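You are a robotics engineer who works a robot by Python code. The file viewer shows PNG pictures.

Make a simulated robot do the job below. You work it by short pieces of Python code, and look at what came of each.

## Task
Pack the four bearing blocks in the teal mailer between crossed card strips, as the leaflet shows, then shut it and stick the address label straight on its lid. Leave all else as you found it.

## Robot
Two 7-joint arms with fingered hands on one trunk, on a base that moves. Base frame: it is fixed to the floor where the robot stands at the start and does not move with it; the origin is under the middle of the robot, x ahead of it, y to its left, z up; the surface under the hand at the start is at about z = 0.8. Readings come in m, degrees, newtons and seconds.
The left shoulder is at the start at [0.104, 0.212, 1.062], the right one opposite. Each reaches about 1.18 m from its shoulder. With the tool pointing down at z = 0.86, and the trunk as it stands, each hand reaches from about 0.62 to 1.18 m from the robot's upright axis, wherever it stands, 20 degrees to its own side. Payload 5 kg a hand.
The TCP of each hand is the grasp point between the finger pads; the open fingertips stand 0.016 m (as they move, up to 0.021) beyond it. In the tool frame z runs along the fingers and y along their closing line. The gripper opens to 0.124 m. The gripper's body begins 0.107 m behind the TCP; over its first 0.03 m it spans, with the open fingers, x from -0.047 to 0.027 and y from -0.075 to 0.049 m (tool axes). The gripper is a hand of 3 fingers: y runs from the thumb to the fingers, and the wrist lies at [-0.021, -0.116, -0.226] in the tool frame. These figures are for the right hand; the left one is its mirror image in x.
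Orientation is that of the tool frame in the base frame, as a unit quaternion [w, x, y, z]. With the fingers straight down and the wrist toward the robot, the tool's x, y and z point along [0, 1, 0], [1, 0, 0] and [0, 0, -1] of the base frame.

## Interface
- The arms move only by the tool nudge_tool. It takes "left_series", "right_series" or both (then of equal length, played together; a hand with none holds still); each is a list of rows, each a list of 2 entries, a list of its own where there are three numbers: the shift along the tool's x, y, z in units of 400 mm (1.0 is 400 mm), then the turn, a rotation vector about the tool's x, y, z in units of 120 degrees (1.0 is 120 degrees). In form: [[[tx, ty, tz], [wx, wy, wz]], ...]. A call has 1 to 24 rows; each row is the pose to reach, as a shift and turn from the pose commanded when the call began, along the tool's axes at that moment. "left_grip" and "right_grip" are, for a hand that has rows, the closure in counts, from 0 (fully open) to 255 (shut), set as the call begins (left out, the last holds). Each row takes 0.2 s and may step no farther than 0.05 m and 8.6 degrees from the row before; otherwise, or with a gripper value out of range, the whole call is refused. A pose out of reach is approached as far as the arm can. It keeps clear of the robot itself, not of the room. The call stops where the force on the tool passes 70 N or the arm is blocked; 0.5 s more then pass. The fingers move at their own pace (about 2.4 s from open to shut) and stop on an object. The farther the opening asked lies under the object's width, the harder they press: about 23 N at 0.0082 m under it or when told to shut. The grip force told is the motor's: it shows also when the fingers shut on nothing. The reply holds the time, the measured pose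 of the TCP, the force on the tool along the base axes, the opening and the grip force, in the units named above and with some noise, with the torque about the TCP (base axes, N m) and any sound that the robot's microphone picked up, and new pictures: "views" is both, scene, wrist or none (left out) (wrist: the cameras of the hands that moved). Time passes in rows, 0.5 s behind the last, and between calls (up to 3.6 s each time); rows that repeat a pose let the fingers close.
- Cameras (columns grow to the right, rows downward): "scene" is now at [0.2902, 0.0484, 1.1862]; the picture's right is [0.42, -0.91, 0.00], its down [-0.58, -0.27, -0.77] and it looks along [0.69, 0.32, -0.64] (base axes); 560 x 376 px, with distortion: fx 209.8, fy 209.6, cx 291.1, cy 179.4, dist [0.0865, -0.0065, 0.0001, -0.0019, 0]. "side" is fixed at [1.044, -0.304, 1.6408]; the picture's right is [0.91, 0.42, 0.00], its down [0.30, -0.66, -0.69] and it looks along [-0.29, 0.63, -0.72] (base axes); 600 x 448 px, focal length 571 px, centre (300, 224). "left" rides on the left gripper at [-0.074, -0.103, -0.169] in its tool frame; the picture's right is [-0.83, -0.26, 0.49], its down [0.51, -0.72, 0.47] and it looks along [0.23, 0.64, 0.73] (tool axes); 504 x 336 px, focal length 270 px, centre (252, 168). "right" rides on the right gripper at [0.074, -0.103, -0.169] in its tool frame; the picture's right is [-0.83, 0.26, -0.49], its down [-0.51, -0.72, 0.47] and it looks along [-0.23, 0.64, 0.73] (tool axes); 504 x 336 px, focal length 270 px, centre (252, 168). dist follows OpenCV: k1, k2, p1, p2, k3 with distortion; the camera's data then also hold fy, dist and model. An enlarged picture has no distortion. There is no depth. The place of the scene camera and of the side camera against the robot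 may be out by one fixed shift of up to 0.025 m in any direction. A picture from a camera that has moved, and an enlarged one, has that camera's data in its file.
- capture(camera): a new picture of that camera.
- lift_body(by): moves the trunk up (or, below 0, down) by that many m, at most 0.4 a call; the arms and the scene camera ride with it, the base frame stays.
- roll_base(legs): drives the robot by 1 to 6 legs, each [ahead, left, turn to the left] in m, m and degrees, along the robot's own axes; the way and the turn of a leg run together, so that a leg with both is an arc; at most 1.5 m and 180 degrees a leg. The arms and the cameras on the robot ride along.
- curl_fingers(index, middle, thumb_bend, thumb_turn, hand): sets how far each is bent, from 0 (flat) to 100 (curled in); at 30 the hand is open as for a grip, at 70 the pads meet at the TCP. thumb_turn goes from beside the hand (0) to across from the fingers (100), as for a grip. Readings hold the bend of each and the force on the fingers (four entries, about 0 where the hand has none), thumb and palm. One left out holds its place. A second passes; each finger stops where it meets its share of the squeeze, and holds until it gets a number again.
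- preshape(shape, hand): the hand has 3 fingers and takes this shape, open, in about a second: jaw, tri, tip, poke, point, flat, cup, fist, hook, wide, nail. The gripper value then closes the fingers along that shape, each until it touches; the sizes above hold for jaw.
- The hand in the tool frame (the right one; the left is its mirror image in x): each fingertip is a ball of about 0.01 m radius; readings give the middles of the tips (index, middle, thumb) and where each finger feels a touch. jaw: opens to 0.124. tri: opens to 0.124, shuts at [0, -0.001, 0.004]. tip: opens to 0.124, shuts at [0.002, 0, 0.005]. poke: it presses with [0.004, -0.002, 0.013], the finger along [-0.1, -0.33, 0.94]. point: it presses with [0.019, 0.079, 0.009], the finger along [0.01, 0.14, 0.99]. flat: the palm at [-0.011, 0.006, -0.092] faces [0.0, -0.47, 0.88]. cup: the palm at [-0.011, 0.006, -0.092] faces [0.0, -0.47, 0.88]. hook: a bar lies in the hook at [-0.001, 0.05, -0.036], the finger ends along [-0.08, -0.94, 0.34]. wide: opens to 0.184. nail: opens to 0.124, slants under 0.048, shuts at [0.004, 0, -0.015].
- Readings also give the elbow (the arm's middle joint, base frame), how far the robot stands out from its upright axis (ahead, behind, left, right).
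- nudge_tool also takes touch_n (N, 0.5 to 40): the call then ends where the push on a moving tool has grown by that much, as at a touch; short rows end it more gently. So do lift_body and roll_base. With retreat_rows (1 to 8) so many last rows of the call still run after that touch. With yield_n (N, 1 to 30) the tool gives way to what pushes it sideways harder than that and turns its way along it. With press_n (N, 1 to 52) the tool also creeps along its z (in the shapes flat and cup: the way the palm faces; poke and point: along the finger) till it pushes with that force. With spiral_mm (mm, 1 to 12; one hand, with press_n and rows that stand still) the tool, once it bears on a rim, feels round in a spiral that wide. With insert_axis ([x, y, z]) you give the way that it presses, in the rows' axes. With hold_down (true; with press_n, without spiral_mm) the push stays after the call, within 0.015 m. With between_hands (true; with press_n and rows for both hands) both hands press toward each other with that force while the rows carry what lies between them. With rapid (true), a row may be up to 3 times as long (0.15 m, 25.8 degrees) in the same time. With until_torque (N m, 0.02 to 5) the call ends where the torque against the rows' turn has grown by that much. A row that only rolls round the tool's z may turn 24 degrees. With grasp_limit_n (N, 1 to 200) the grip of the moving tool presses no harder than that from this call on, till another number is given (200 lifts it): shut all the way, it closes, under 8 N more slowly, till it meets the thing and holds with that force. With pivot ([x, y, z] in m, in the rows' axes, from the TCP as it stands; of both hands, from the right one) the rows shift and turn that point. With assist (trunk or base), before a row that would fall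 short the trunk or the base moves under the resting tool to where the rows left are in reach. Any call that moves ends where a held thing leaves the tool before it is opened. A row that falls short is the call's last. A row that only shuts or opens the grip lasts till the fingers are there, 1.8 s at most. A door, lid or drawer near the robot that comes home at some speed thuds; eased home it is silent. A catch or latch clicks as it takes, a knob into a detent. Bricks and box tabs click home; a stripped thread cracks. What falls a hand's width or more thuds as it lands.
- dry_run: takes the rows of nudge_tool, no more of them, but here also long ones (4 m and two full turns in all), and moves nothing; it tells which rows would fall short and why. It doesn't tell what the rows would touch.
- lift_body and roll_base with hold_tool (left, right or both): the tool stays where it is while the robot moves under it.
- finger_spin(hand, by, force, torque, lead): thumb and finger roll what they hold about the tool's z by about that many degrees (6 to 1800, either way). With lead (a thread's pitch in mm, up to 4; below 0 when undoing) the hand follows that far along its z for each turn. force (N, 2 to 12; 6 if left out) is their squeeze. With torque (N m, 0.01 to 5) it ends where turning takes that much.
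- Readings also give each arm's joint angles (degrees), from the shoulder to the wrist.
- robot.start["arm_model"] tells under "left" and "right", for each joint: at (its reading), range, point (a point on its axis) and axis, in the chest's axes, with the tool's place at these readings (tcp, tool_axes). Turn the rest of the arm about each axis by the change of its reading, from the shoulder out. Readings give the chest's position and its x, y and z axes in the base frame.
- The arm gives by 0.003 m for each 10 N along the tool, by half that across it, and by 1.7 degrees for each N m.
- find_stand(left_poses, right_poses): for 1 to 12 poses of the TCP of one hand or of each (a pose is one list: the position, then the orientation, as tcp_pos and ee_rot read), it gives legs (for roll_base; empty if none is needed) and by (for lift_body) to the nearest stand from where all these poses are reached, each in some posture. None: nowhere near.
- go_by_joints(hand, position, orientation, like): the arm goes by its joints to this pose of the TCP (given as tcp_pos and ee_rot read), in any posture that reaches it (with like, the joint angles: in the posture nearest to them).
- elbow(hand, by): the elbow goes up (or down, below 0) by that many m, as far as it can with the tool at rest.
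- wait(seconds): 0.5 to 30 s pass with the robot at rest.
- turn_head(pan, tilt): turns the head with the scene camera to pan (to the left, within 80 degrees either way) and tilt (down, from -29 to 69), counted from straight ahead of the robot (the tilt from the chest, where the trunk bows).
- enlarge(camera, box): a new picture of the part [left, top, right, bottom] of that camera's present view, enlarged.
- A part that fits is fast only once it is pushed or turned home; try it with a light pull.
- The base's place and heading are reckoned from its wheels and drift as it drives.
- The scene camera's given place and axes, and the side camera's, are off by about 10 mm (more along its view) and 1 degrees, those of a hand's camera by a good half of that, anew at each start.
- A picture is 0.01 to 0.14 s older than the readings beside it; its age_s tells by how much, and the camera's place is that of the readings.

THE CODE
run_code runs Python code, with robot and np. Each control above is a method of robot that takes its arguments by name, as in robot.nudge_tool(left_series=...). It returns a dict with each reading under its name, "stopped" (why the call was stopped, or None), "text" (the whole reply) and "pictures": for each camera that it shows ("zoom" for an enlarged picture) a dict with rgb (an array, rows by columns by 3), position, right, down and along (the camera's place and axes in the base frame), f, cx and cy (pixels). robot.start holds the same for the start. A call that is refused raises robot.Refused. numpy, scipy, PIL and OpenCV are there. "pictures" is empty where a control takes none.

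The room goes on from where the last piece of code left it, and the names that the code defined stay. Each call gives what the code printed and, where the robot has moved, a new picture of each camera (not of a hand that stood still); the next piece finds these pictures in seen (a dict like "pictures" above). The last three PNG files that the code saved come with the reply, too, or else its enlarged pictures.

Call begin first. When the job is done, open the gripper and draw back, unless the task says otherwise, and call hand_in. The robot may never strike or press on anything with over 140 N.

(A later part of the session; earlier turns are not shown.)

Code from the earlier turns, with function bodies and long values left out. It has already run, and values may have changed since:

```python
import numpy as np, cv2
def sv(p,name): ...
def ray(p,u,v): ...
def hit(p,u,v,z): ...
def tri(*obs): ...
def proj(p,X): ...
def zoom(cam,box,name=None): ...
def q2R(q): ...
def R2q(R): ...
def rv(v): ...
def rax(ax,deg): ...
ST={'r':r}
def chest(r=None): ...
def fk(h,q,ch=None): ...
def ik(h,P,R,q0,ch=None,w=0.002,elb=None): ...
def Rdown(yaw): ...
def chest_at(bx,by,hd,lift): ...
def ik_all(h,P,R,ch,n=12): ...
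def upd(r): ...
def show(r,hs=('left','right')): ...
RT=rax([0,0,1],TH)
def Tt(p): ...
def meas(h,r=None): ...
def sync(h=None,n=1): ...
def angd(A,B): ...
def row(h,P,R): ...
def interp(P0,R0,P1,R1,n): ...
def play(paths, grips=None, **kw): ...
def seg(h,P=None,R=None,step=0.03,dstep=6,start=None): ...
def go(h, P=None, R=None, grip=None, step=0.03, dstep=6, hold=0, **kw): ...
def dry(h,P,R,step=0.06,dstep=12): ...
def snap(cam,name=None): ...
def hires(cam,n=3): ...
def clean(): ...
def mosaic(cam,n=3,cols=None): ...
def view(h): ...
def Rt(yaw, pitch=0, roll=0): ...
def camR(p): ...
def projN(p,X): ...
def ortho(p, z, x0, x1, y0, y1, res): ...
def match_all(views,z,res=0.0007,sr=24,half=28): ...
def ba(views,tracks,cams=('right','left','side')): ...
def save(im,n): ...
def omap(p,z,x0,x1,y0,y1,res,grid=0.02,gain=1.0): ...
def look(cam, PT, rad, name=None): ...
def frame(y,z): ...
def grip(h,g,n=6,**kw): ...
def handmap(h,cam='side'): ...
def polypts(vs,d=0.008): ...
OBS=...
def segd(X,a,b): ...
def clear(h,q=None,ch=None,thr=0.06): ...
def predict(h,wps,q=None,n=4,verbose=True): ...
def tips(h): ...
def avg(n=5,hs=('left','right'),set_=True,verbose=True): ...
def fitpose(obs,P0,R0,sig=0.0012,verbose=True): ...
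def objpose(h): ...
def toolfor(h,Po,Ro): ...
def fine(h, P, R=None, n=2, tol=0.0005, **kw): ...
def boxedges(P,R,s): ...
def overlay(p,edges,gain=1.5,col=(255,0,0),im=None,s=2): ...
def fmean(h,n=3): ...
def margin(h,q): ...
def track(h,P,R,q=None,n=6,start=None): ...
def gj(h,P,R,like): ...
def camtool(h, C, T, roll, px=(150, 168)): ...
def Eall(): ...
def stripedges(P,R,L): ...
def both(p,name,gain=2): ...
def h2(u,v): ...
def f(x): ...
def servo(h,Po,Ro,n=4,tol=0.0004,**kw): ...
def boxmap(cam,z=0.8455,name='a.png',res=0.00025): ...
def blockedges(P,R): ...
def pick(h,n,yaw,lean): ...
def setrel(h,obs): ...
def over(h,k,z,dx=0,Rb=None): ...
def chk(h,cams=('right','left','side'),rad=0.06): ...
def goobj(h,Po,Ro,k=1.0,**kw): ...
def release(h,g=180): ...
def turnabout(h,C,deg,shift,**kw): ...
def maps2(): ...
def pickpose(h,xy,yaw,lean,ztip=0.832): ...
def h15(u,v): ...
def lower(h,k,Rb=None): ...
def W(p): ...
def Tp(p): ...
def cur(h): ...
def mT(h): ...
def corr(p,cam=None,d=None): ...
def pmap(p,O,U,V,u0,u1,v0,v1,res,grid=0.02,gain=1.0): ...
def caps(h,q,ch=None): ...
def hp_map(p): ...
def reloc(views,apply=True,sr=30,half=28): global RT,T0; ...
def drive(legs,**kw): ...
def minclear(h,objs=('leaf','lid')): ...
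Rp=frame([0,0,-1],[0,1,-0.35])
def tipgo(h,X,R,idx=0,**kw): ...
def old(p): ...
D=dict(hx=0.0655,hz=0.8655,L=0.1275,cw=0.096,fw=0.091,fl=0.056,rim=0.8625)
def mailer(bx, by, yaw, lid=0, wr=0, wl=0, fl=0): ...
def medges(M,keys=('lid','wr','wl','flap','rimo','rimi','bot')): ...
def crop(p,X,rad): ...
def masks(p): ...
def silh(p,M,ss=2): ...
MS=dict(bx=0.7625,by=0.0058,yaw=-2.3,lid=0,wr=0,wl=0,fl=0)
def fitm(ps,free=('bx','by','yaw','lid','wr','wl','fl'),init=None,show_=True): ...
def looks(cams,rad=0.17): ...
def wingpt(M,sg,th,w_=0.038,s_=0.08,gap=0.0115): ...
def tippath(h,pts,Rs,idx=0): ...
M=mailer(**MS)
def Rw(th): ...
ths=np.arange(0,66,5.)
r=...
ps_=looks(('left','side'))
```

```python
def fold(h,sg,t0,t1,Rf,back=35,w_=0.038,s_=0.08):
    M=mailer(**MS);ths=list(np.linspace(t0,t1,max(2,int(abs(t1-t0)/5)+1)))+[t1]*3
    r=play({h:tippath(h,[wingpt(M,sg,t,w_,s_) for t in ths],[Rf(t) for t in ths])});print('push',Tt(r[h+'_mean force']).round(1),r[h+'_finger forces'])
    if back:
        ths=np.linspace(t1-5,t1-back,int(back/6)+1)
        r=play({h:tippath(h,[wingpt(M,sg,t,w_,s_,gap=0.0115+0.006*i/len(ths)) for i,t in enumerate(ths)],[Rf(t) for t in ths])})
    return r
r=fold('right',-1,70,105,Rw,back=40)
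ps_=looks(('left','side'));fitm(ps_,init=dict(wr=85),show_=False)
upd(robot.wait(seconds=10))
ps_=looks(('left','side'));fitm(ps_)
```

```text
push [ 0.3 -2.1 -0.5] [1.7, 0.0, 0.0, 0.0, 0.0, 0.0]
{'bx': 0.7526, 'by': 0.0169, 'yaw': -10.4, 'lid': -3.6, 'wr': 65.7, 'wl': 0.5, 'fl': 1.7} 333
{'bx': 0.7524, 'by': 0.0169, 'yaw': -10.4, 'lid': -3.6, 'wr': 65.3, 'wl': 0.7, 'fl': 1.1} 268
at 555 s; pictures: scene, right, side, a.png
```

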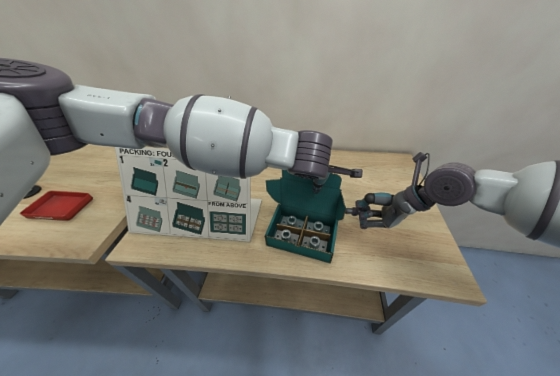

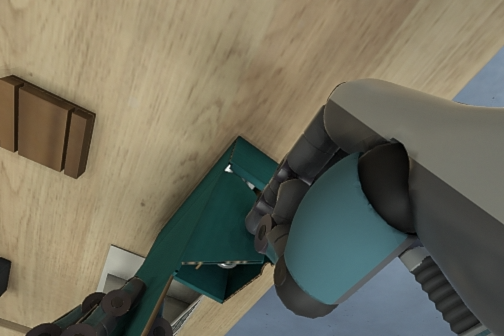

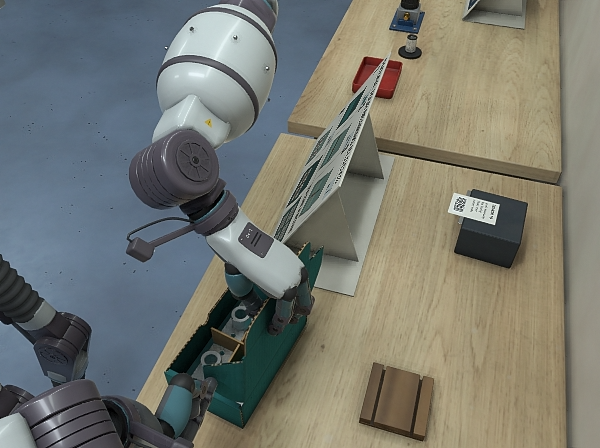

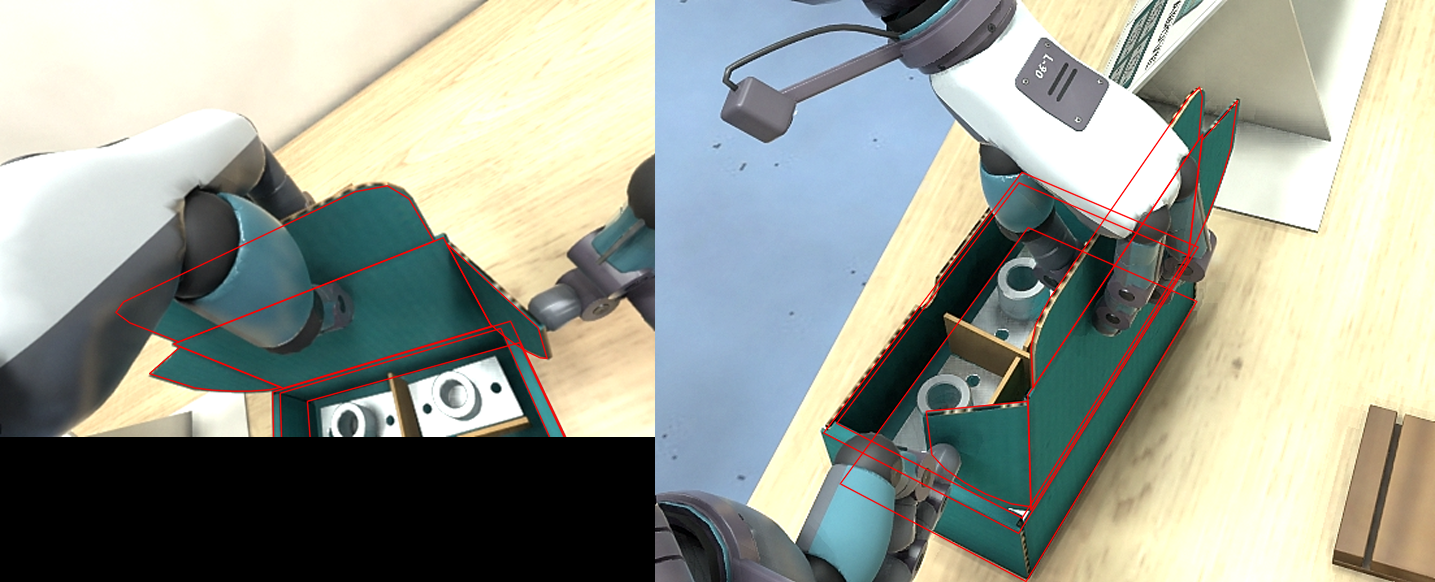

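```python
print(ST['r']['right_finger forces'])
M=mailer(**MS);r=tipgo('right',wingpt(M,-1,45,gap=0.018),Rw(45),step=0.006)
ps_=looks(('left','side'));fitm(ps_,free=('lid','wr'),show_=False)
r=fold('right',-1,55,135,Rw,back=0);show(r)
z=look('left',wingpt(M,-1,120),0.07,'b.png')
M=mailer(**MS);ths=np.linspace(130,60,12)
r=play({'right':tippath('right',[wingpt(M,-1,t,gap=0.0115+0.006*i/len(ths)) for i,t in enumerate(ths)],[Rw(t) for t in ths])});print(r['right_finger forces'])
ps_=looks(('left','side'));fitm(ps_,init=dict(wr=85))
```

```text
[0.0, 0.0, 0.1, 0.0, 0.0, 0.0]
{'bx': 0.7524, 'by': 0.0169, 'yaw': -10.4, 'lid': -3.6, 'wr': 65.2, 'wl': 0.7, 'fl': 1.1} 266
push [-2.  -2.   0.6] [2.5, 0.0, 0.1, 0.0, 0.0, 0.0]
stopped: None t 559.8
left pos [0.819, 0.0873, 0.9846] F [1.4, 1.3, 13.9] T [0.06, 0.01, -0.19] w 0.0001 gf 22.3 ff [11.8, 13.1, 0.1, 0.1, 24.2, 0.0] q [105.0, 32.0, -103.0, 118.0, 41.0, -78.0, 94.0] elb [0.5839, 0.5174, 1.2961]
right pos [0.7679, 0.0319, 0.9498] F [-1.9, -2.2, 0.2] T [0.01, 0.01, -0.03] w 0.0 gf 0.0 ff [2.5, 0.0, 0.1, 0.0, 0.0, 0.0] q [51.0, 52.0, -49.0, 125.0, 64.0, -66.0, 172.0] elb [0.4841, -0.513, 1.0756]
  | left_touch: [[-0.0072, -0.0012, 0.0037], [0.0179, 0.002, 0.0041], [-0.0013, -0.003, 0.0046]]
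  | right_touch: [[0.0082, 0.0062, 0.0152], -, -]
[0.0, 0.1, 0.0, 0.0, 0.0, 0.0]
{'bx': 0.7527, 'by': 0.0176, 'yaw': -10.3, 'lid': -3.6, 'wr': 88.1, 'wl': -0.3, 'fl': 1.3} 348
at 563 s; pictures: scene, right, side, b.png, a.png
```

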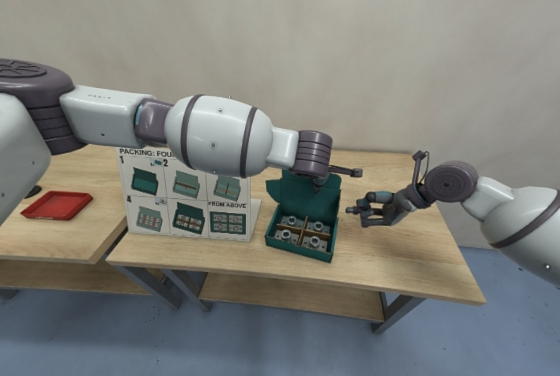

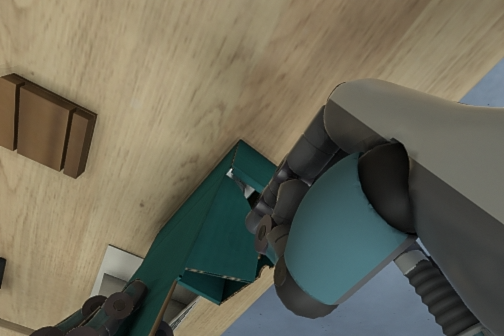

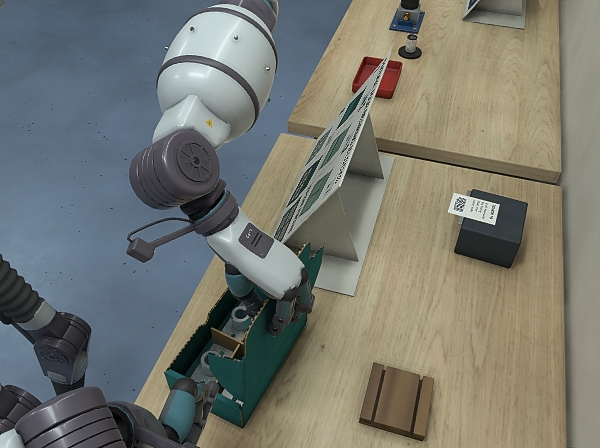

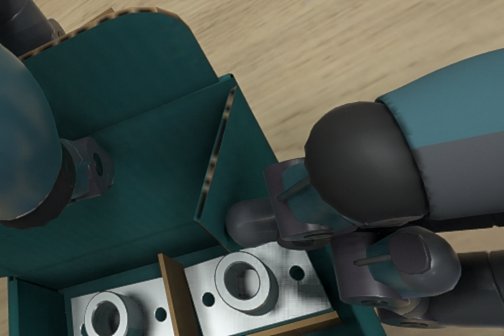

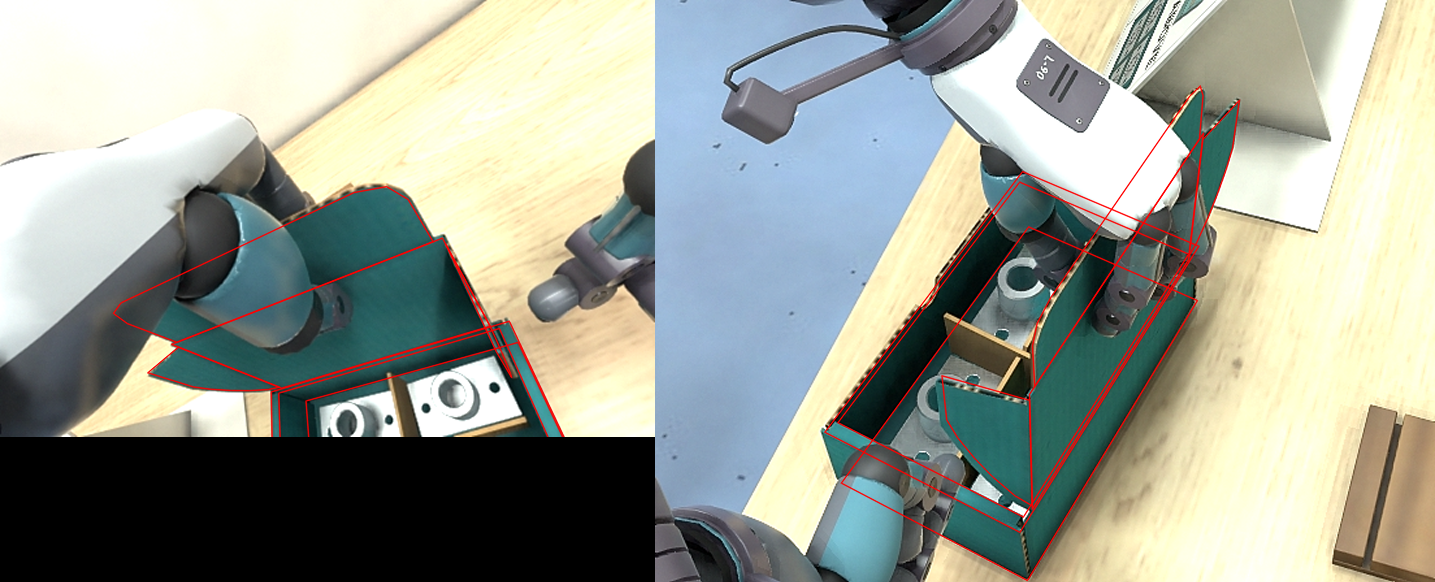

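```python
def setobs():
    M=mailer(**MS);P=[polypts(M[k]+[M[k][0]]) for k in('lid','wr','wl','flap','rimo')]
    OBS['lid']=np.vstack(P+[[M['H']+M['y']*a_+M['s']*b_ for a_ in np.arange(-0.09,0.1,0.015) for b_ in np.arange(0,0.13,0.015)]])
setobs()
P,R=cur('right');r=go('right',P+[0,-0.09,0.03],step=0.02)
r=upd(robot.elbow(hand='right',by=0.15));show(r,['right'])
r=go('right',(0.72,-0.25,0.98),Rt(MS['yaw'],0,25),dstep=5);show(r,['right'])
upd(robot.preshape(shape='jaw',hand='right'));r=grip('right',0,n=6);print(r['right_bend'])
r=grip('right',205,n=10);print(r['right_bend'],r['right_fingertips'])
M=mailer(**MS);Rf=Rt(MS['yaw'],0,12);Pf=M['B']((-0.065,-0.036,0.8555))-Rf@np.array([0,0,0.0045])
predict('right',[(Pf+[0,0,0.06],Rf),(Pf,Rf)])
Rz=rax([0,0,1],-MS['yaw']);C0=np.array([MS['bx'],MS['by'],0]);C1=np.array([0.79,-0.16,0])
Pl,Rl=cur('left');predict('left',[(C1+Rz@(Pl-C0),Rz@Rl)]);print(dry('left',C1+Rz@(Pl-C0),Rz@Rl))
```

```text
stopped: None t 567.2
right pos [0.7882, -0.1116, 0.978] F [-0.5, -0.4, -0.1] T [0.02, 0.0, -0.05] w 0.0 gf 0.1 ff [0.0, 0.1, 0.1, 0.0, 0.0, 0.0] q [107.0, 71.0, -110.0, 114.0, 110.0, -48.0, 124.0] elb [0.4908, -0.5921, 1.3124]
  | left_touch: [[-0.0072, -0.0008, 0.0039], [0.0176, 0.0026, 0.0033], [0.0, -0.0036, 0.0042]]
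stopped: None t 571.6
right pos [0.7414, -0.1553, 0.9798] F [-0.4, -0.5, 0.4] T [0.0, 0.03, 0.0] w 0.0 gf 0.1 ff [0.1, 0.1, 0.0, 0.1, 0.1, 0.1] q [107.0, 82.0, -113.0, 136.0, 34.0, -43.0, 97.0] elb [0.4123, -0.6288, 1.3092]
  | left_touch: [[-0.0087, -0.0006, 0.0043], [0.0178, 0.0019, 0.0042], [-0.0001, -0.0037, 0.0041]]
[31.0, 30.0, 34.0, 97.0]
[62.0, 62.0, 62.0, 100.0] [[0.009, 0.0224, 0.0046], [-0.015, 0.0219, 0.0051], [-0.0001, -0.0228, 0.0035]]
[ 0.682 -0.007  0.92 ] err 0.000 0.0 [  97.   39. -110.  136.   26.  -85.  122.] elb [ 0.61 -0.48  1.24] [(0.051, 'palm', 'lid')]
[ 0.682 -0.007  0.86 ] err 0.000 0.0 [  92.   38. -113.  131.   20.  -82.  123.] elb [ 0.6  -0.47  1.21] [(0.035, 'palm', 'lid'), (0.058, 'thumb', 'lid')]
[ 0.866 -0.182  0.979] err 0.000 0.0 [ 103.    9. -100.   97.   45.  -87.  102.] elb [0.69 0.26 1.28] [(0.006, 'thumb', 'lid'), (0.014, 'palm', 'lid')]
every row is in reach
left fingertips at the last pose, as now bent (base frame): [[0.889, -0.076, 0.974], [0.885, -0.051, 0.974], [0.87, -0.072, 0.975]]
at 578 s; pictures: scene, right, side
```

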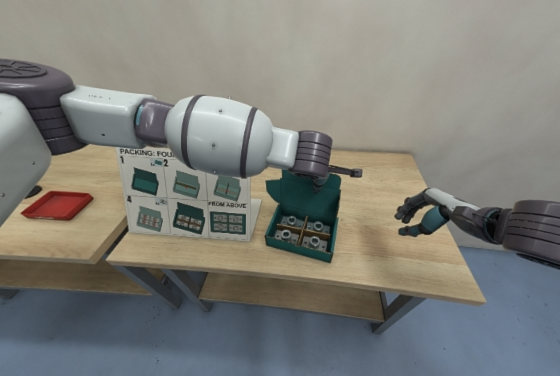

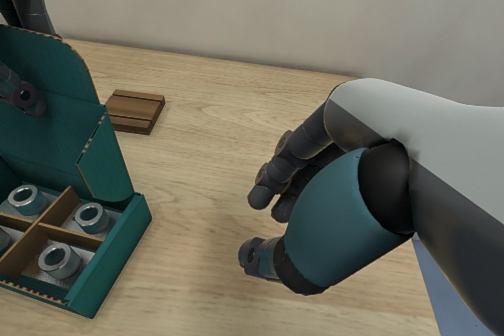

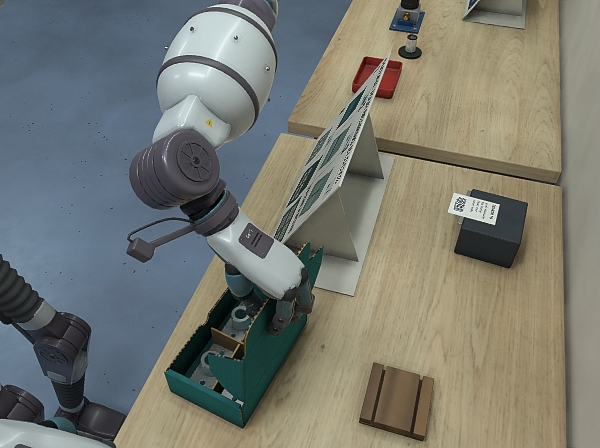

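```python
Rf=Rt(MS['yaw'],0,5);Pf=M['B']((-0.065,-0.036,0.8555))-Rf@np.array([0,0,0.0045])
r=go('right',(0.69,-0.12,0.95),Rf,grip=215,step=0.025);r=go('right',Pf+[0,0,0.035],Rf,step=0.02)
r=go('right',Pf,Rf,step=0.006,touch_n=3);show(r,['right']);print((tips('right')-C0)@rax([0,0,1],MS['yaw']))
if not r['stopped']:
    r=grip('right',255,n=7,grasp_limit_n=14);show(r)
    Pc,Rc=cur('left');r=go('left',Pc+[0,0,0.0065],step=0.002,hold=2);print(Tt(r['left_mean force']),Tt(r['right_mean force']))
z=look('scene',(0.73,0,0.88),0.14,'a.png')
```

```text
stopped: None t 583.6
right pos [0.674, 0.0804, 0.8612] F [1.0, -0.6, 0.5] T [0.01, 0.01, -0.01] w 0.0193 gf 0.1 ff [0.0, 0.0, 0.0, 0.0, 0.0, 0.0] q [96.0, 33.0, -116.0, 130.0, 26.0, -87.0, 123.0] elb [0.6833, -0.3542, 1.2249]
  | left_touch: [[-0.0067, -0.0007, 0.0041], [0.016, 0.0022, 0.0038], [-0.0002, -0.003, 0.0033]]
[[-0.0481 -0.0268  0.8567]
 [-0.0486 -0.0504  0.8544]
 [-0.0883 -0.0365  0.8574]]
stopped: None t 586.0
left pos [0.8178, 0.0877, 0.983] F [0.4, 1.2, 12.6] T [0.03, 0.01, -0.14] w 0.0001 gf 22.7 ff [11.7, 13.1, 0.0, 0.1, 25.2, 0.0] q [105.0, 32.0, -103.0, 118.0, 41.0, -78.0, 94.0] elb [0.5837, 0.5164, 1.299]
right pos [0.6744, 0.0806, 0.8607] F [1.2, 0.1, 0.1] T [0.03, -0.07, 0.02] w 0.0005 gf 13.8 ff [8.7, 5.0, 0.0, 0.0, 11.9, 0.1] q [96.0, 33.0, -116.0, 130.0, 26.0, -87.0, 123.0] elb [0.6833, -0.3542, 1.2249]
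  | left_touch: [[-0.0071, -0.0012, 0.0034], [0.0153, 0.0019, 0.0048], [-0.0004, -0.0026, 0.0044]]
  | right_touch: [[0.0075, 0.0019, 0.0057], [-0.016, 0.0017, 0.0058], [-0.0006, 0.0001, 0.0031]]
[-0.6247  0.4735 -0.23  ] [ 0.152  -0.1506  0.37  ]
at 587 s; pictures: scene, right, side, a.png
```

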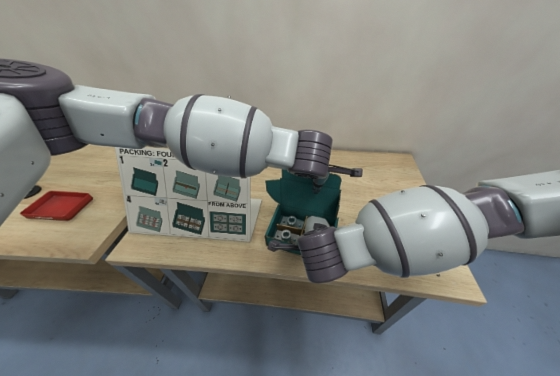

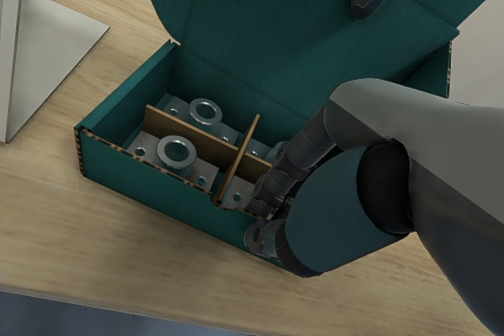

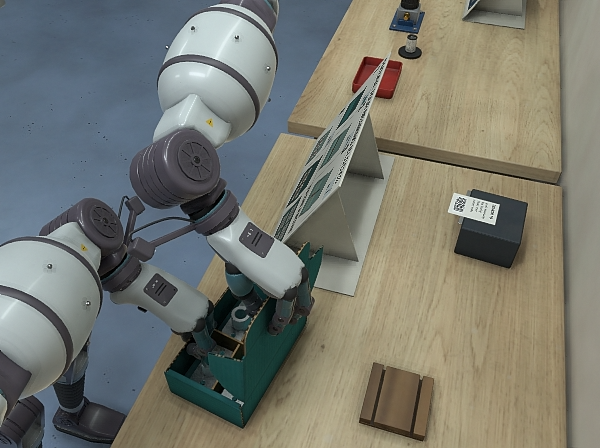

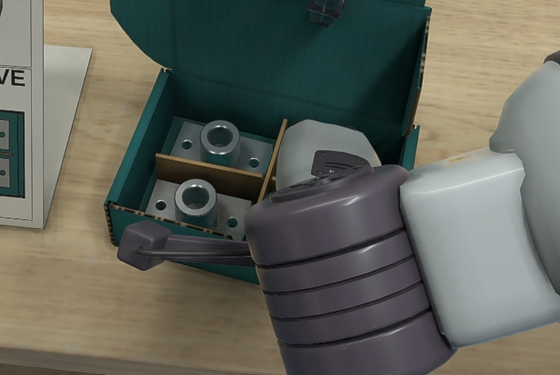

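```python
def carry(C0,C1,deg,hs,n=22,**kw):
    C0=np.array(C0,float);C1=np.array(C1,float);paths={}
    for h in hs:
        P,R=cur(h);paths[h]=[]
        for i in range(1,n+1):
            u=i/n;u=u*u*(3-2*u);Rz=rax([0,0,1],deg*u);paths[h].append((W(C0+(C1-C0)*u+Rz@(P-C0)),RT@Rz@R))
        paths[h]+=[paths[h][-1]]*2
    return play(paths,**kw)
r=carry(C0,C1,-MS['yaw'],('left','right'),touch_n=20);show(r);print(Tt(r['left_mean force']),Tt(r['right_mean force']))
MS.update(bx=C1[0],by=C1[1],yaw=0)
ps_=looks(('left','right'));fitm(ps_,free=('bx','by','yaw','lid'))
```

```text
stopped: None t 596.1
left pos [0.881, -0.0694, 0.9848] F [0.0, 1.5, -0.7] T [0.01, 0.02, -0.16] w 0.0001 gf 22.3 ff [10.4, 11.7, 0.1, 0.1, 22.1, 0.1] q [103.0, 9.0, -100.0, 98.0, 45.0, -87.0, 101.0] elb [0.6585, 0.3474, 1.2805]
right pos [0.7419, -0.1034, 0.8589] F [0.0, 1.1, 3.1] T [-0.01, -0.03, -0.04] w 0.0001 gf 13.7 ff [8.9, 4.7, 0.0, 0.1, 13.1, 0.1] q [103.0, 61.0, -122.0, 130.0, 21.0, -58.0, 99.0] elb [0.5584, -0.5432, 1.2843]
  | left_touch: [[-0.0072, -0.001, 0.0046], [0.0149, 0.0019, 0.0043], [-0.001, -0.0024, 0.0037]]
  | right_touch: [[0.0087, 0.0012, 0.0051], [-0.0148, 0.0007, 0.004], [0.0008, -0.0018, 0.0026]]
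[-0.3241  2.0279  0.19  ] [0.6695 0.9726 2.99  ]
{'bx': 0.7898, 'by': -0.1584, 'yaw': 0.0, 'lid': -3.5, 'wr': 88.1, 'wl': -0.3, 'fl': 1.3} 603
at 596 s; pictures: scene, right, left, side, a.png
```

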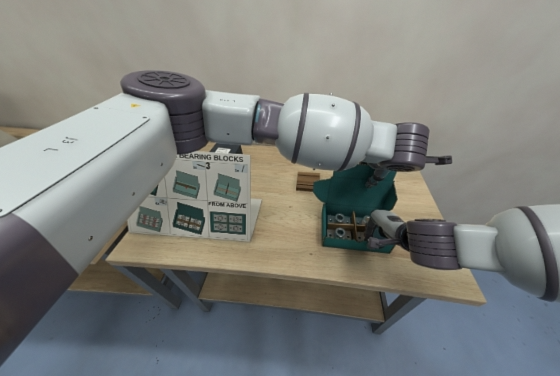

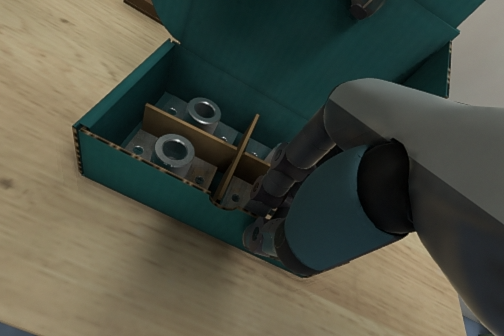

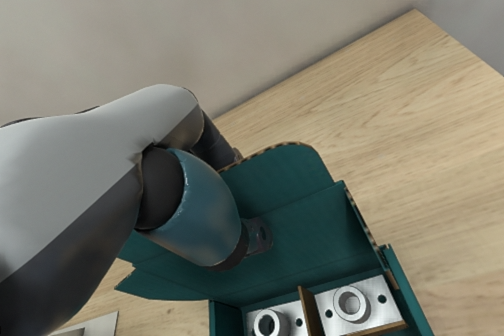

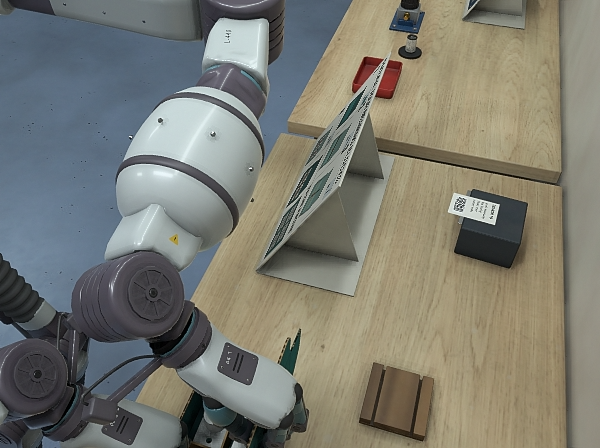

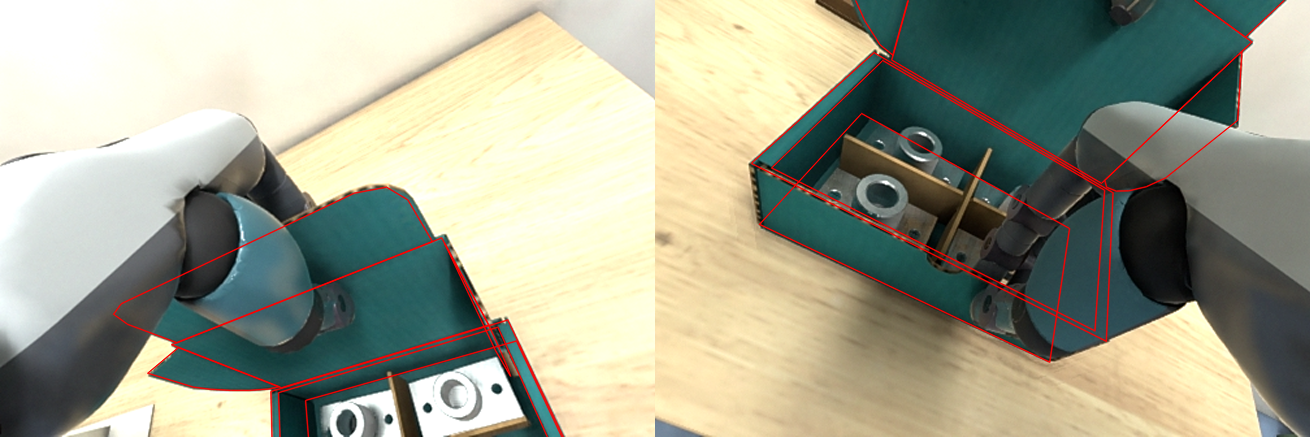

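```python
setobs()
r=grip('left',185,n=6);P,R=cur('left');r=go('left',P+[0.003,0,0.11],step=0.015)
r=go('left',(0.80,0.12,1.2),Rt(-25,15,0));show(r,['left'])
r=grip('right',215,n=5);P,R=cur('right');r=go('right',P+[0,0,0.05],step=0.012)
r=go('right',(0.74,-0.2,1.12),Rt(0,0,0),grip=180)
r=grip('left',0,n=10);upd(robot.preshape(shape='poke',hand='left'));r=upd(robot.wait(seconds=2));print(r['left_bend'],r['left_fingertips'])
ps_=looks(('left','right'));fitm(ps_)
M=mailer(**MS);Rg=frame(-M['n'],-M['s']);Pg=M['H']+M['s']*(0.117+0.0045)+M['y']*(0.02)
predict('right',[(Pg+M['s']*0.12,Rg),(Pg,Rg)])
Rq=frame([0,0,-1],[0,-1,-0.35])
predict('left',[(wingpt(M,1,0,gap=0.03)+[0,0.02,0.16],Rq),(wingpt(M,1,0,gap=0.025),Rq),(wingpt(M,1,65),Rq),(wingpt(M,1,130),rax([0,0,1],15)@Rq)],n=8)
```

```text
stopped: None t 604.1
left pos [0.7769, 0.2212, 1.199] F [0.7, -0.7, -0.5] T [0.03, -0.01, 0.02] w 0.0353 gf 0.0 ff [0.1, 0.0, 0.0, 0.1, 0.0, 0.0] q [115.0, 49.0, -84.0, 115.0, 85.0, -82.0, 43.0] elb [0.4839, 0.6184, 1.3745]
  | right_touch: [[0.0089, 0.0009, 0.0054], [-0.015, 0.0013, 0.0058], [0.0004, -0.0015, 0.0027]]
[71.0, 93.0, 100.0, 100.0] [[-0.004, 0.0007, 0.0042], [0.0127, -0.0039, -0.0572], [-0.0076, -0.004, -0.0502]]
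{'bx': 0.7896, 'by': -0.1591, 'yaw': 0.6, 'lid': -2.7, 'wr': 88.4, 'wl': 0.2, 'fl': 1.8} 1749
[ 0.867 -0.138  1.107] err 0.000 0.0 [ 128.   49. -111.  118.   64.  -67.   76.] elb [ 0.55 -0.54  1.42] []
[ 0.861 -0.138  0.987] err 0.000 0.0 [ 118.   48. -115.  117.   51.  -62.   83.] elb [ 0.57 -0.54  1.36] [(0.014, 'palm', 'lid'), (0.027, 'thumb', 'lid')]
[ 0.888 -0.004  1.104] err 0.000 0.0 [102.  43. -85. 100. 106. -64. 142.] elb [0.59 0.52 1.28] []
[ 0.883 -0.024  0.944] err 0.000 0.0 [ 92.  40. -90.  96.  98. -53. 138.] elb [0.6  0.5  1.21] [(0.011, 'fore2', 'leaf'), (0.02, 'wrist', 'leaf'), (0.031, 'fore', 'leaf'), (0.034, 'palm', 'leaf')]
[ 0.829 -0.036  0.947] err 0.000 0.0 [ 92.  42. -92. 105.  93. -51. 146.] elb [0.58 0.51 1.21] [(0.013, 'fore2', 'leaf'), (0.022, 'wrist', 'leaf'), (0.032, 'thumb', 'lid'), (0.035, 'fore', 'leaf')]
[ 0.822 -0.078  0.947] err 0.000 0.0 [ 72.  37. -69. 111.  67. -64. 171.] elb [0.55 0.48 1.09] [(0.039, 'thumb', 'lid'), (0.047, 'fore2', 'leaf'), (0.049, 'palm', 'lid'), (0.057, 'wrist', 'leaf')]
at 618 s; pictures: scene, right, left, side, a.png
```

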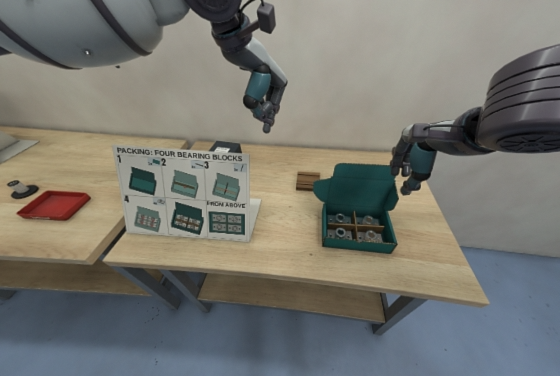

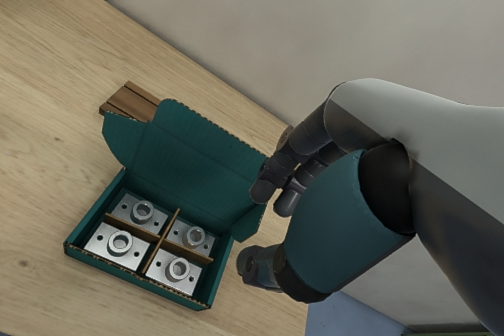

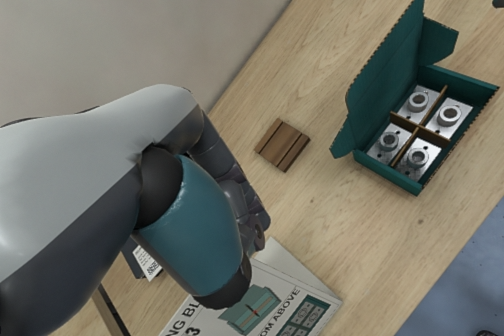

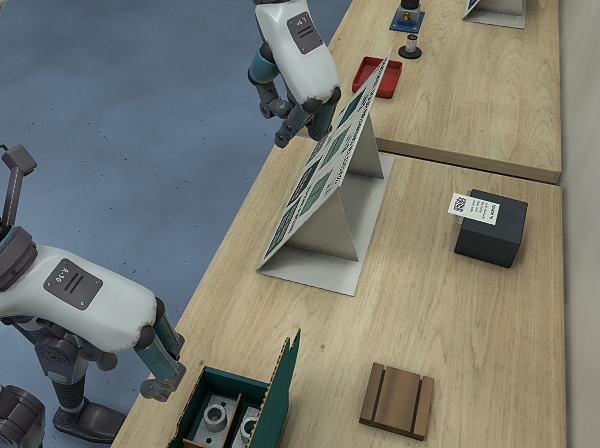

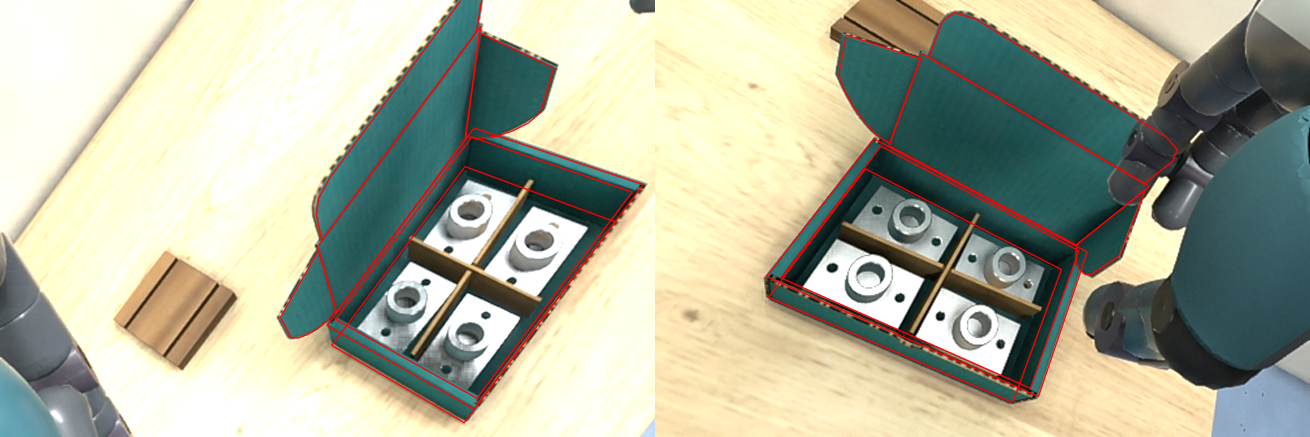

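```python
r=go('right',Pg+M['s']*0.11,Rg,step=0.02)
r=go('right',Pg,Rg,step=0.008,touch_n=3);print((tips('right')-M['H'])@np.column_stack([M['n'],M['y'],M['s']]))
if not r['stopped']:
    r=grip('right',255,n=8,grasp_limit_n=22);show(r,['right'])
    for i in range(6):
        Pc,Rc=cur('right');r=go('right',Pc+[0,0,-0.002],hold=2);F=Tt(r['right_mean force']);print(mT('right')[0],F.round(1))
        if F[2]>13:break
ps_=looks(('left','right'));fitm(ps_,free=('bx','by','yaw','lid'));M=mailer(**MS)
for yy,zz in(([0.35,0,-1],[0,-1,-0.65]),([0.5,0,-1],[0,-1,-0.8])):
    Rq=frame(yy,zz);print(yy,zz)
    predict('left',[(wingpt(M,1,0,gap=0.03)+[0,0.02,0.16],Rq),(wingpt(M,1,0,gap=0.025),Rq),(wingpt(M,1,65),Rq),(wingpt(M,1,130),rax([0,0,1],10)@Rq)],n=8)
```

```text
[[-0.0256  0.0298  0.1161]
 [-0.0251  0.0051  0.1149]
 [ 0.031   0.0206  0.1162]]
stopped: None t 628.6
right pos [0.8679, -0.0277, 0.9861] F [-0.5, 0.7, -0.6] T [0.01, -0.05, 0.01] w 0.001 gf 22.5 ff [12.7, 7.0, 0.0, 0.0, 19.4, 0.0] q [117.0, 48.0, -115.0, 117.0, 50.0, -63.0, 84.0] elb [0.6346, -0.4616, 1.3634]
  | right_touch: [[0.0093, 0.002, 0.0038], [-0.0156, 0.0022, 0.0049], [0.0011, -0.0009, 0.0034]]
[ 0.8589 -0.1384  0.9858] [0.4 0.4 0.1]
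[ 0.8591 -0.1383  0.9855] [ 0.  -0.3  1.8]
[ 0.8582 -0.1378  0.9847] [ 0.3 -0.9  6.7]
[ 0.8586 -0.1377  0.9844] [ 0.7 -1.3 11. ]
OFF right [-0.0035  0.0006  0.0073] 0.4927822739734655
[ 0.8579 -0.1377  0.9842] [ 0.4 -1.8 15.1]
{'bx': 0.7914, 'by': -0.1591, 'yaw': 0.9, 'lid': -0.4, 'wr': 88.4, 'wl': 0.2, 'fl': 1.8} 354
[0.35, 0, -1] [0, -1, -0.65]
[ 0.886 -0.004  1.105] err 0.000 0.0 [102.  42. -84. 107.  83. -68. 139.] elb [0.6  0.51 1.29] []
[ 0.881 -0.024  0.945] err 0.000 0.0 [ 92.  39. -90. 103.  72. -58. 140.] elb [0.6  0.49 1.21] [(0.033, 'thumb', 'lid'), (0.058, 'palm', 'lid'), (0.059, 'fore2', 'leaf')]
[ 0.827 -0.036  0.946] err 0.000 0.0 [ 91.  41. -90. 111.  67. -59. 147.] elb [0.59 0.5  1.21] [(0.033, 'thumb', 'lid'), (0.051, 'palm', 'lid')]
[ 0.82  -0.078  0.946] err 0.000 0.0 [ 90.  36. -90. 113.  58. -64. 166.] elb [0.61 0.47 1.19] [(0.037, 'palm', 'lid'), (0.051, 'thumb', 'lid')]
[0.5, 0, -1] [0, -1, -0.8]
[ 0.886 -0.004  1.105] err 0.000 0.0 [102.  42. -83. 109.  76. -70. 134.] elb [0.6  0.51 1.29] []
[ 0.881 -0.024  0.945] err 0.000 0.0 [ 91.  39. -89. 106.  63. -60. 137.] elb [0.6  0.49 1.21] [(0.032, 'thumb', 'lid'), (0.057, 'palm', 'lid')]
[ 0.827 -0.036  0.946] err 0.000 0.0 [ 90.  40. -90. 113.  58. -62. 144.] elb [0.59 0.5  1.2 ] [(0.033, 'thumb', 'lid'), (0.048, 'palm', 'lid')]
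[ 0.82  -0.078  0.946] err 0.000 0.0 [ 89.  34. -89. 115.  51. -70. 161.] elb [0.61 0.46 1.19] [(0.034, 'palm', 'lid'), (0.055, 'thumb', 'lid')]
at 632 s; pictures: scene, right, side, a.png
```

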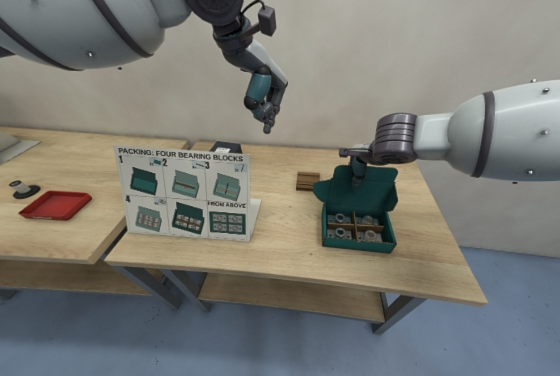

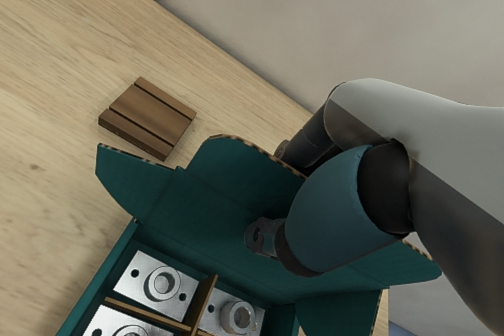

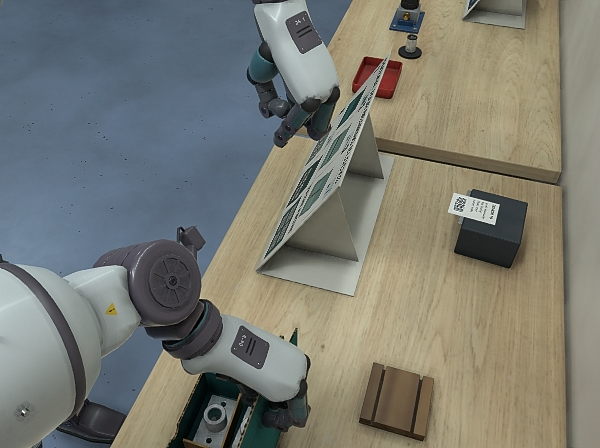

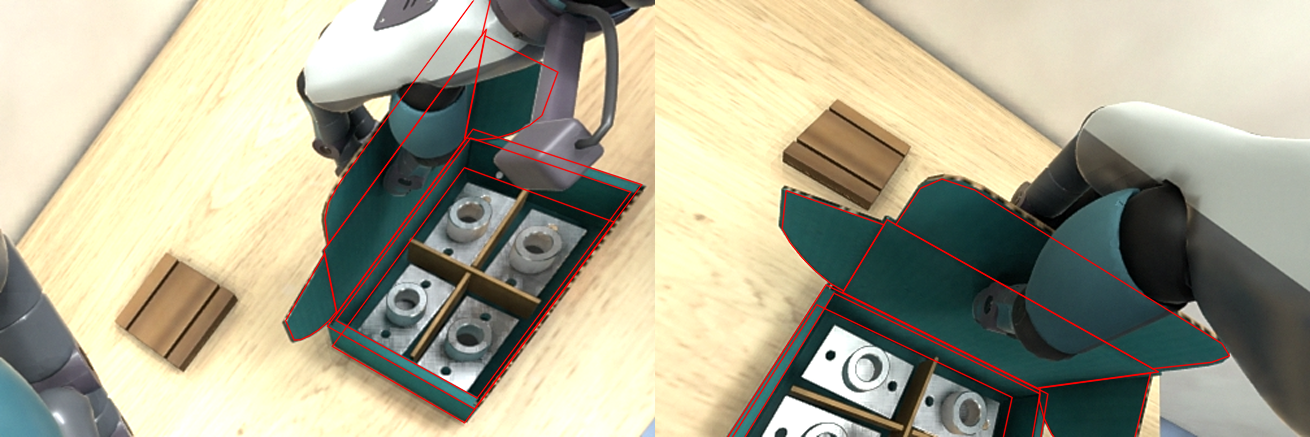

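```python
Rq=frame([0.35,0,-1],[0,-1,-0.65])
def Rwl(th): return rax([0,0,1],np.interp(th,[65,135],[0,8]))@Rq
r=tipgo('left',wingpt(M,1,0,gap=0.035,s_=0.072)+[0,0.03,0.17],Rq,dstep=5);show(r,['left']);print(clear('left'))
r=tipgo('left',wingpt(M,1,0,gap=0.03,s_=0.072),Rq,step=0.015);print(clear('left'),r['left_force'])
r=fold('left',1,-10,65,Rwl,back=0,w_=0.04,s_=0.072);show(r);print(clear('left'))
ps_=looks(('right','side'));fitm(ps_,free=('bx','by','yaw','lid','wl'),init=dict(wl=62))
```

```text
stopped: None t 637.3
left pos [0.8761, 0.1235, 1.1084] F [-0.3, -0.6, 0.4] T [0.0, 0.0, 0.0] w 0.0001 gf 0.2 ff [0.1, 0.0, 0.0, 0.1, 0.1, 0.0] q [102.0, 44.0, -83.0, 108.0, 84.0, -68.0, 138.0] elb [0.5169, 0.5927, 1.2841]
  | right_touch: [[0.0092, 0.0013, 0.0052], [-0.0153, 0.0005, 0.0042], [0.002, -0.0016, 0.0029]]
[]
[(0.028, 'thumb', 'lid'), (0.051, 'fore2', 'leaf'), (0.056, 'wrist', 'leaf'), (0.059, 'fore', 'leaf')] [0.2, 0.0, 1.1]
push [ 2.2  1.3 -0.2] [2.1, 0.1, 0.0, 0.0, 0.1, 0.1]
stopped: None t 644.0
left pos [0.817, 0.0756, 0.9384] F [1.8, 1.1, -0.4] T [0.01, 0.02, 0.06] w 0.0001 gf 0.1 ff [2.1, 0.1, 0.0, 0.0, 0.1, 0.1] q [90.0, 42.0, -90.0, 112.0, 66.0, -59.0, 148.0] elb [0.512, 0.5779, 1.2]
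right pos [0.8683, -0.0275, 0.9849] F [-0.9, -1.5, 12.5] T [0.05, -0.04, -0.06] w 0.0002 gf 22.5 ff [14.1, 6.8, 0.0, 0.1, 22.1, 0.0] q [118.0, 48.0, -115.0, 118.0, 50.0, -62.0, 84.0] elb [0.6357, -0.4602, 1.3592]
  | left_touch: [[-0.0019, -0.0041, 0.0103], -, -]
  | right_touch: [[0.0071, 0.0008, 0.0057], [-0.0147, 0.0012, 0.0038], [-0.0005, -0.0026, 0.0025]]
[(0.054, 'thumb', 'lid')]
{'bx': 0.7904, 'by': -0.1588, 'yaw': 0.8, 'lid': -0.3, 'wr': 88.4, 'wl': 60.9, 'fl': 1.8} 269
at 644 s; pictures: scene, left, side, a.png
```

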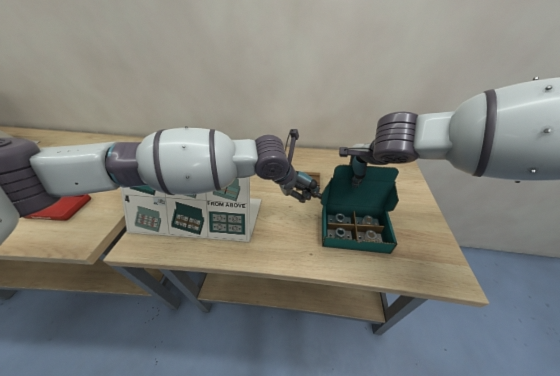

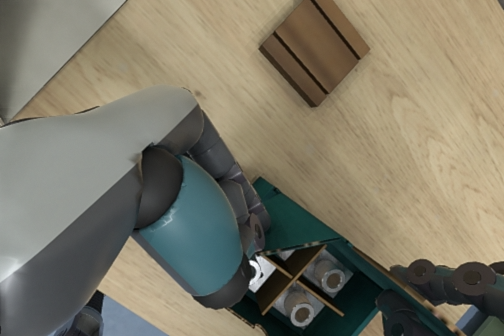

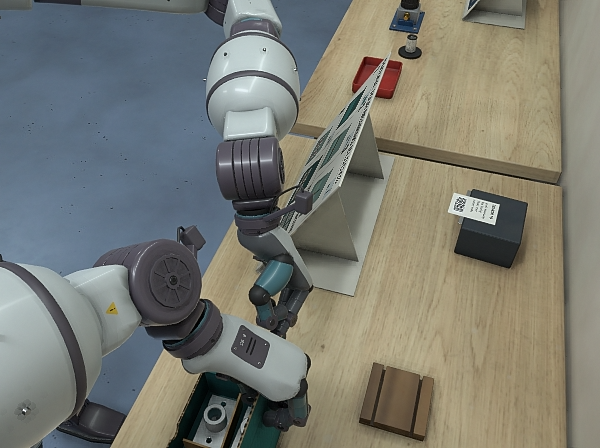

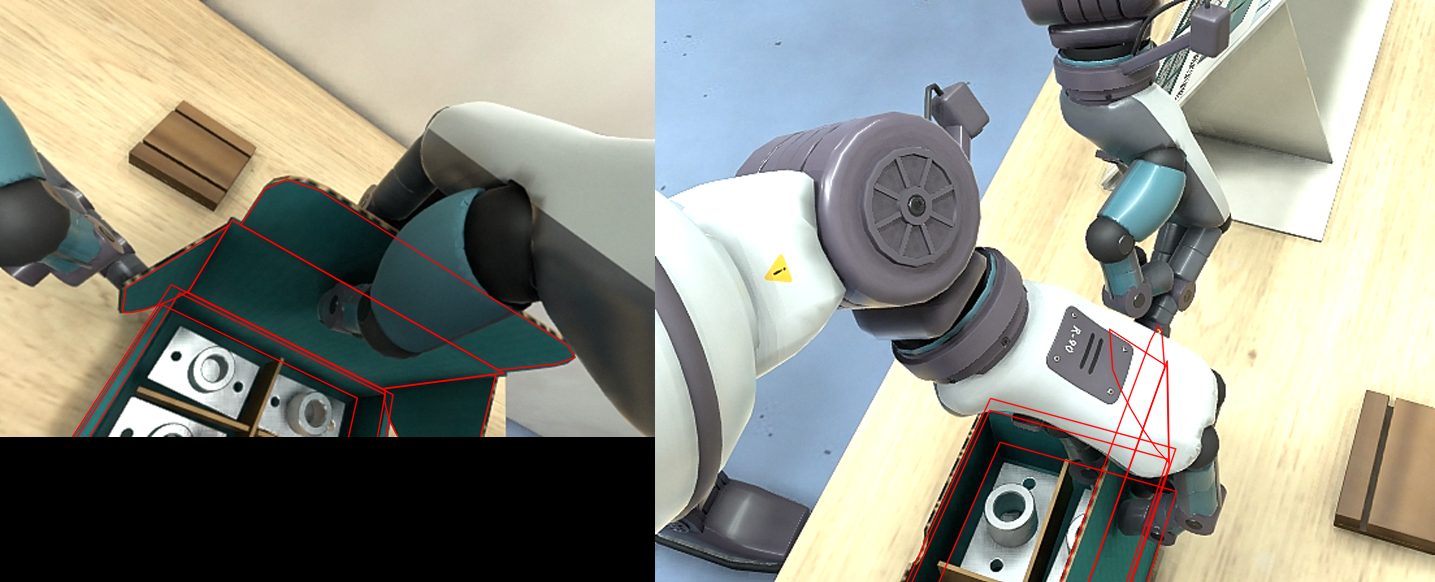

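```python
r=fold('left',1,70,133,Rwl,back=0,s_=0.072);show(r,['left']);print(clear('left'))
z=look('right',wingpt(mailer(**MS),1,120),0.07,'b.png')
M=mailer(**MS);ths=np.linspace(128,55,12)
r=play({'left':tippath('left',[wingpt(M,1,t,s_=0.072,gap=0.0115+0.008*i/len(ths)) for i,t in enumerate(ths)],[Rwl(t) for t in ths])});print(r['left_finger forces'])
MS['wl']=85
zr=look('right',wingpt(M,1,85,gap=0),0.07);zl=look('left',wingpt(M,1,85,gap=0),0.07)
ims=[]
for p in(zr,zl):
    im=None
    for a_,col in((75,(255,255,0)),(85,(255,0,0)),(95,(0,0,255))): im=overlay(p,medges(mailer(**{**MS,'wl':a_}),('wl',)),gain=2,col=col,im=im,s=1.4)
    ims.append(im)
save(np.hstack(ims),'a.png')
```

```text
push [-1.   2.7 -0.9] [2.5, 0.0, 0.0, 0.0, 0.0, 0.0]
stopped: None t 647.3
left pos [0.8169, 0.0289, 0.938] F [-1.7, 2.6, -1.4] T [0.03, 0.04, 0.05] w 0.0001 gf 0.1 ff [2.5, 0.0, 0.0, 0.0, 0.0, 0.0] q [90.0, 37.0, -91.0, 114.0, 58.0, -63.0, 164.0] elb [0.5415, 0.5462, 1.1906]
  | left_touch: [[-0.0077, 0.0054, 0.0153], -, -]
  | right_touch: [[0.0074, 0.0021, 0.0051], [-0.015, 0.0024, 0.0034], [0.0003, -0.0009, 0.0032]]
[(0.039, 'palm', 'lid'), (0.057, 'thumb', 'lid')]
[0.1, 0.0, 0.0, 0.0, 0.0, 0.0]
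at 650 s; pictures: scene, left, side, b.png, a.png
```

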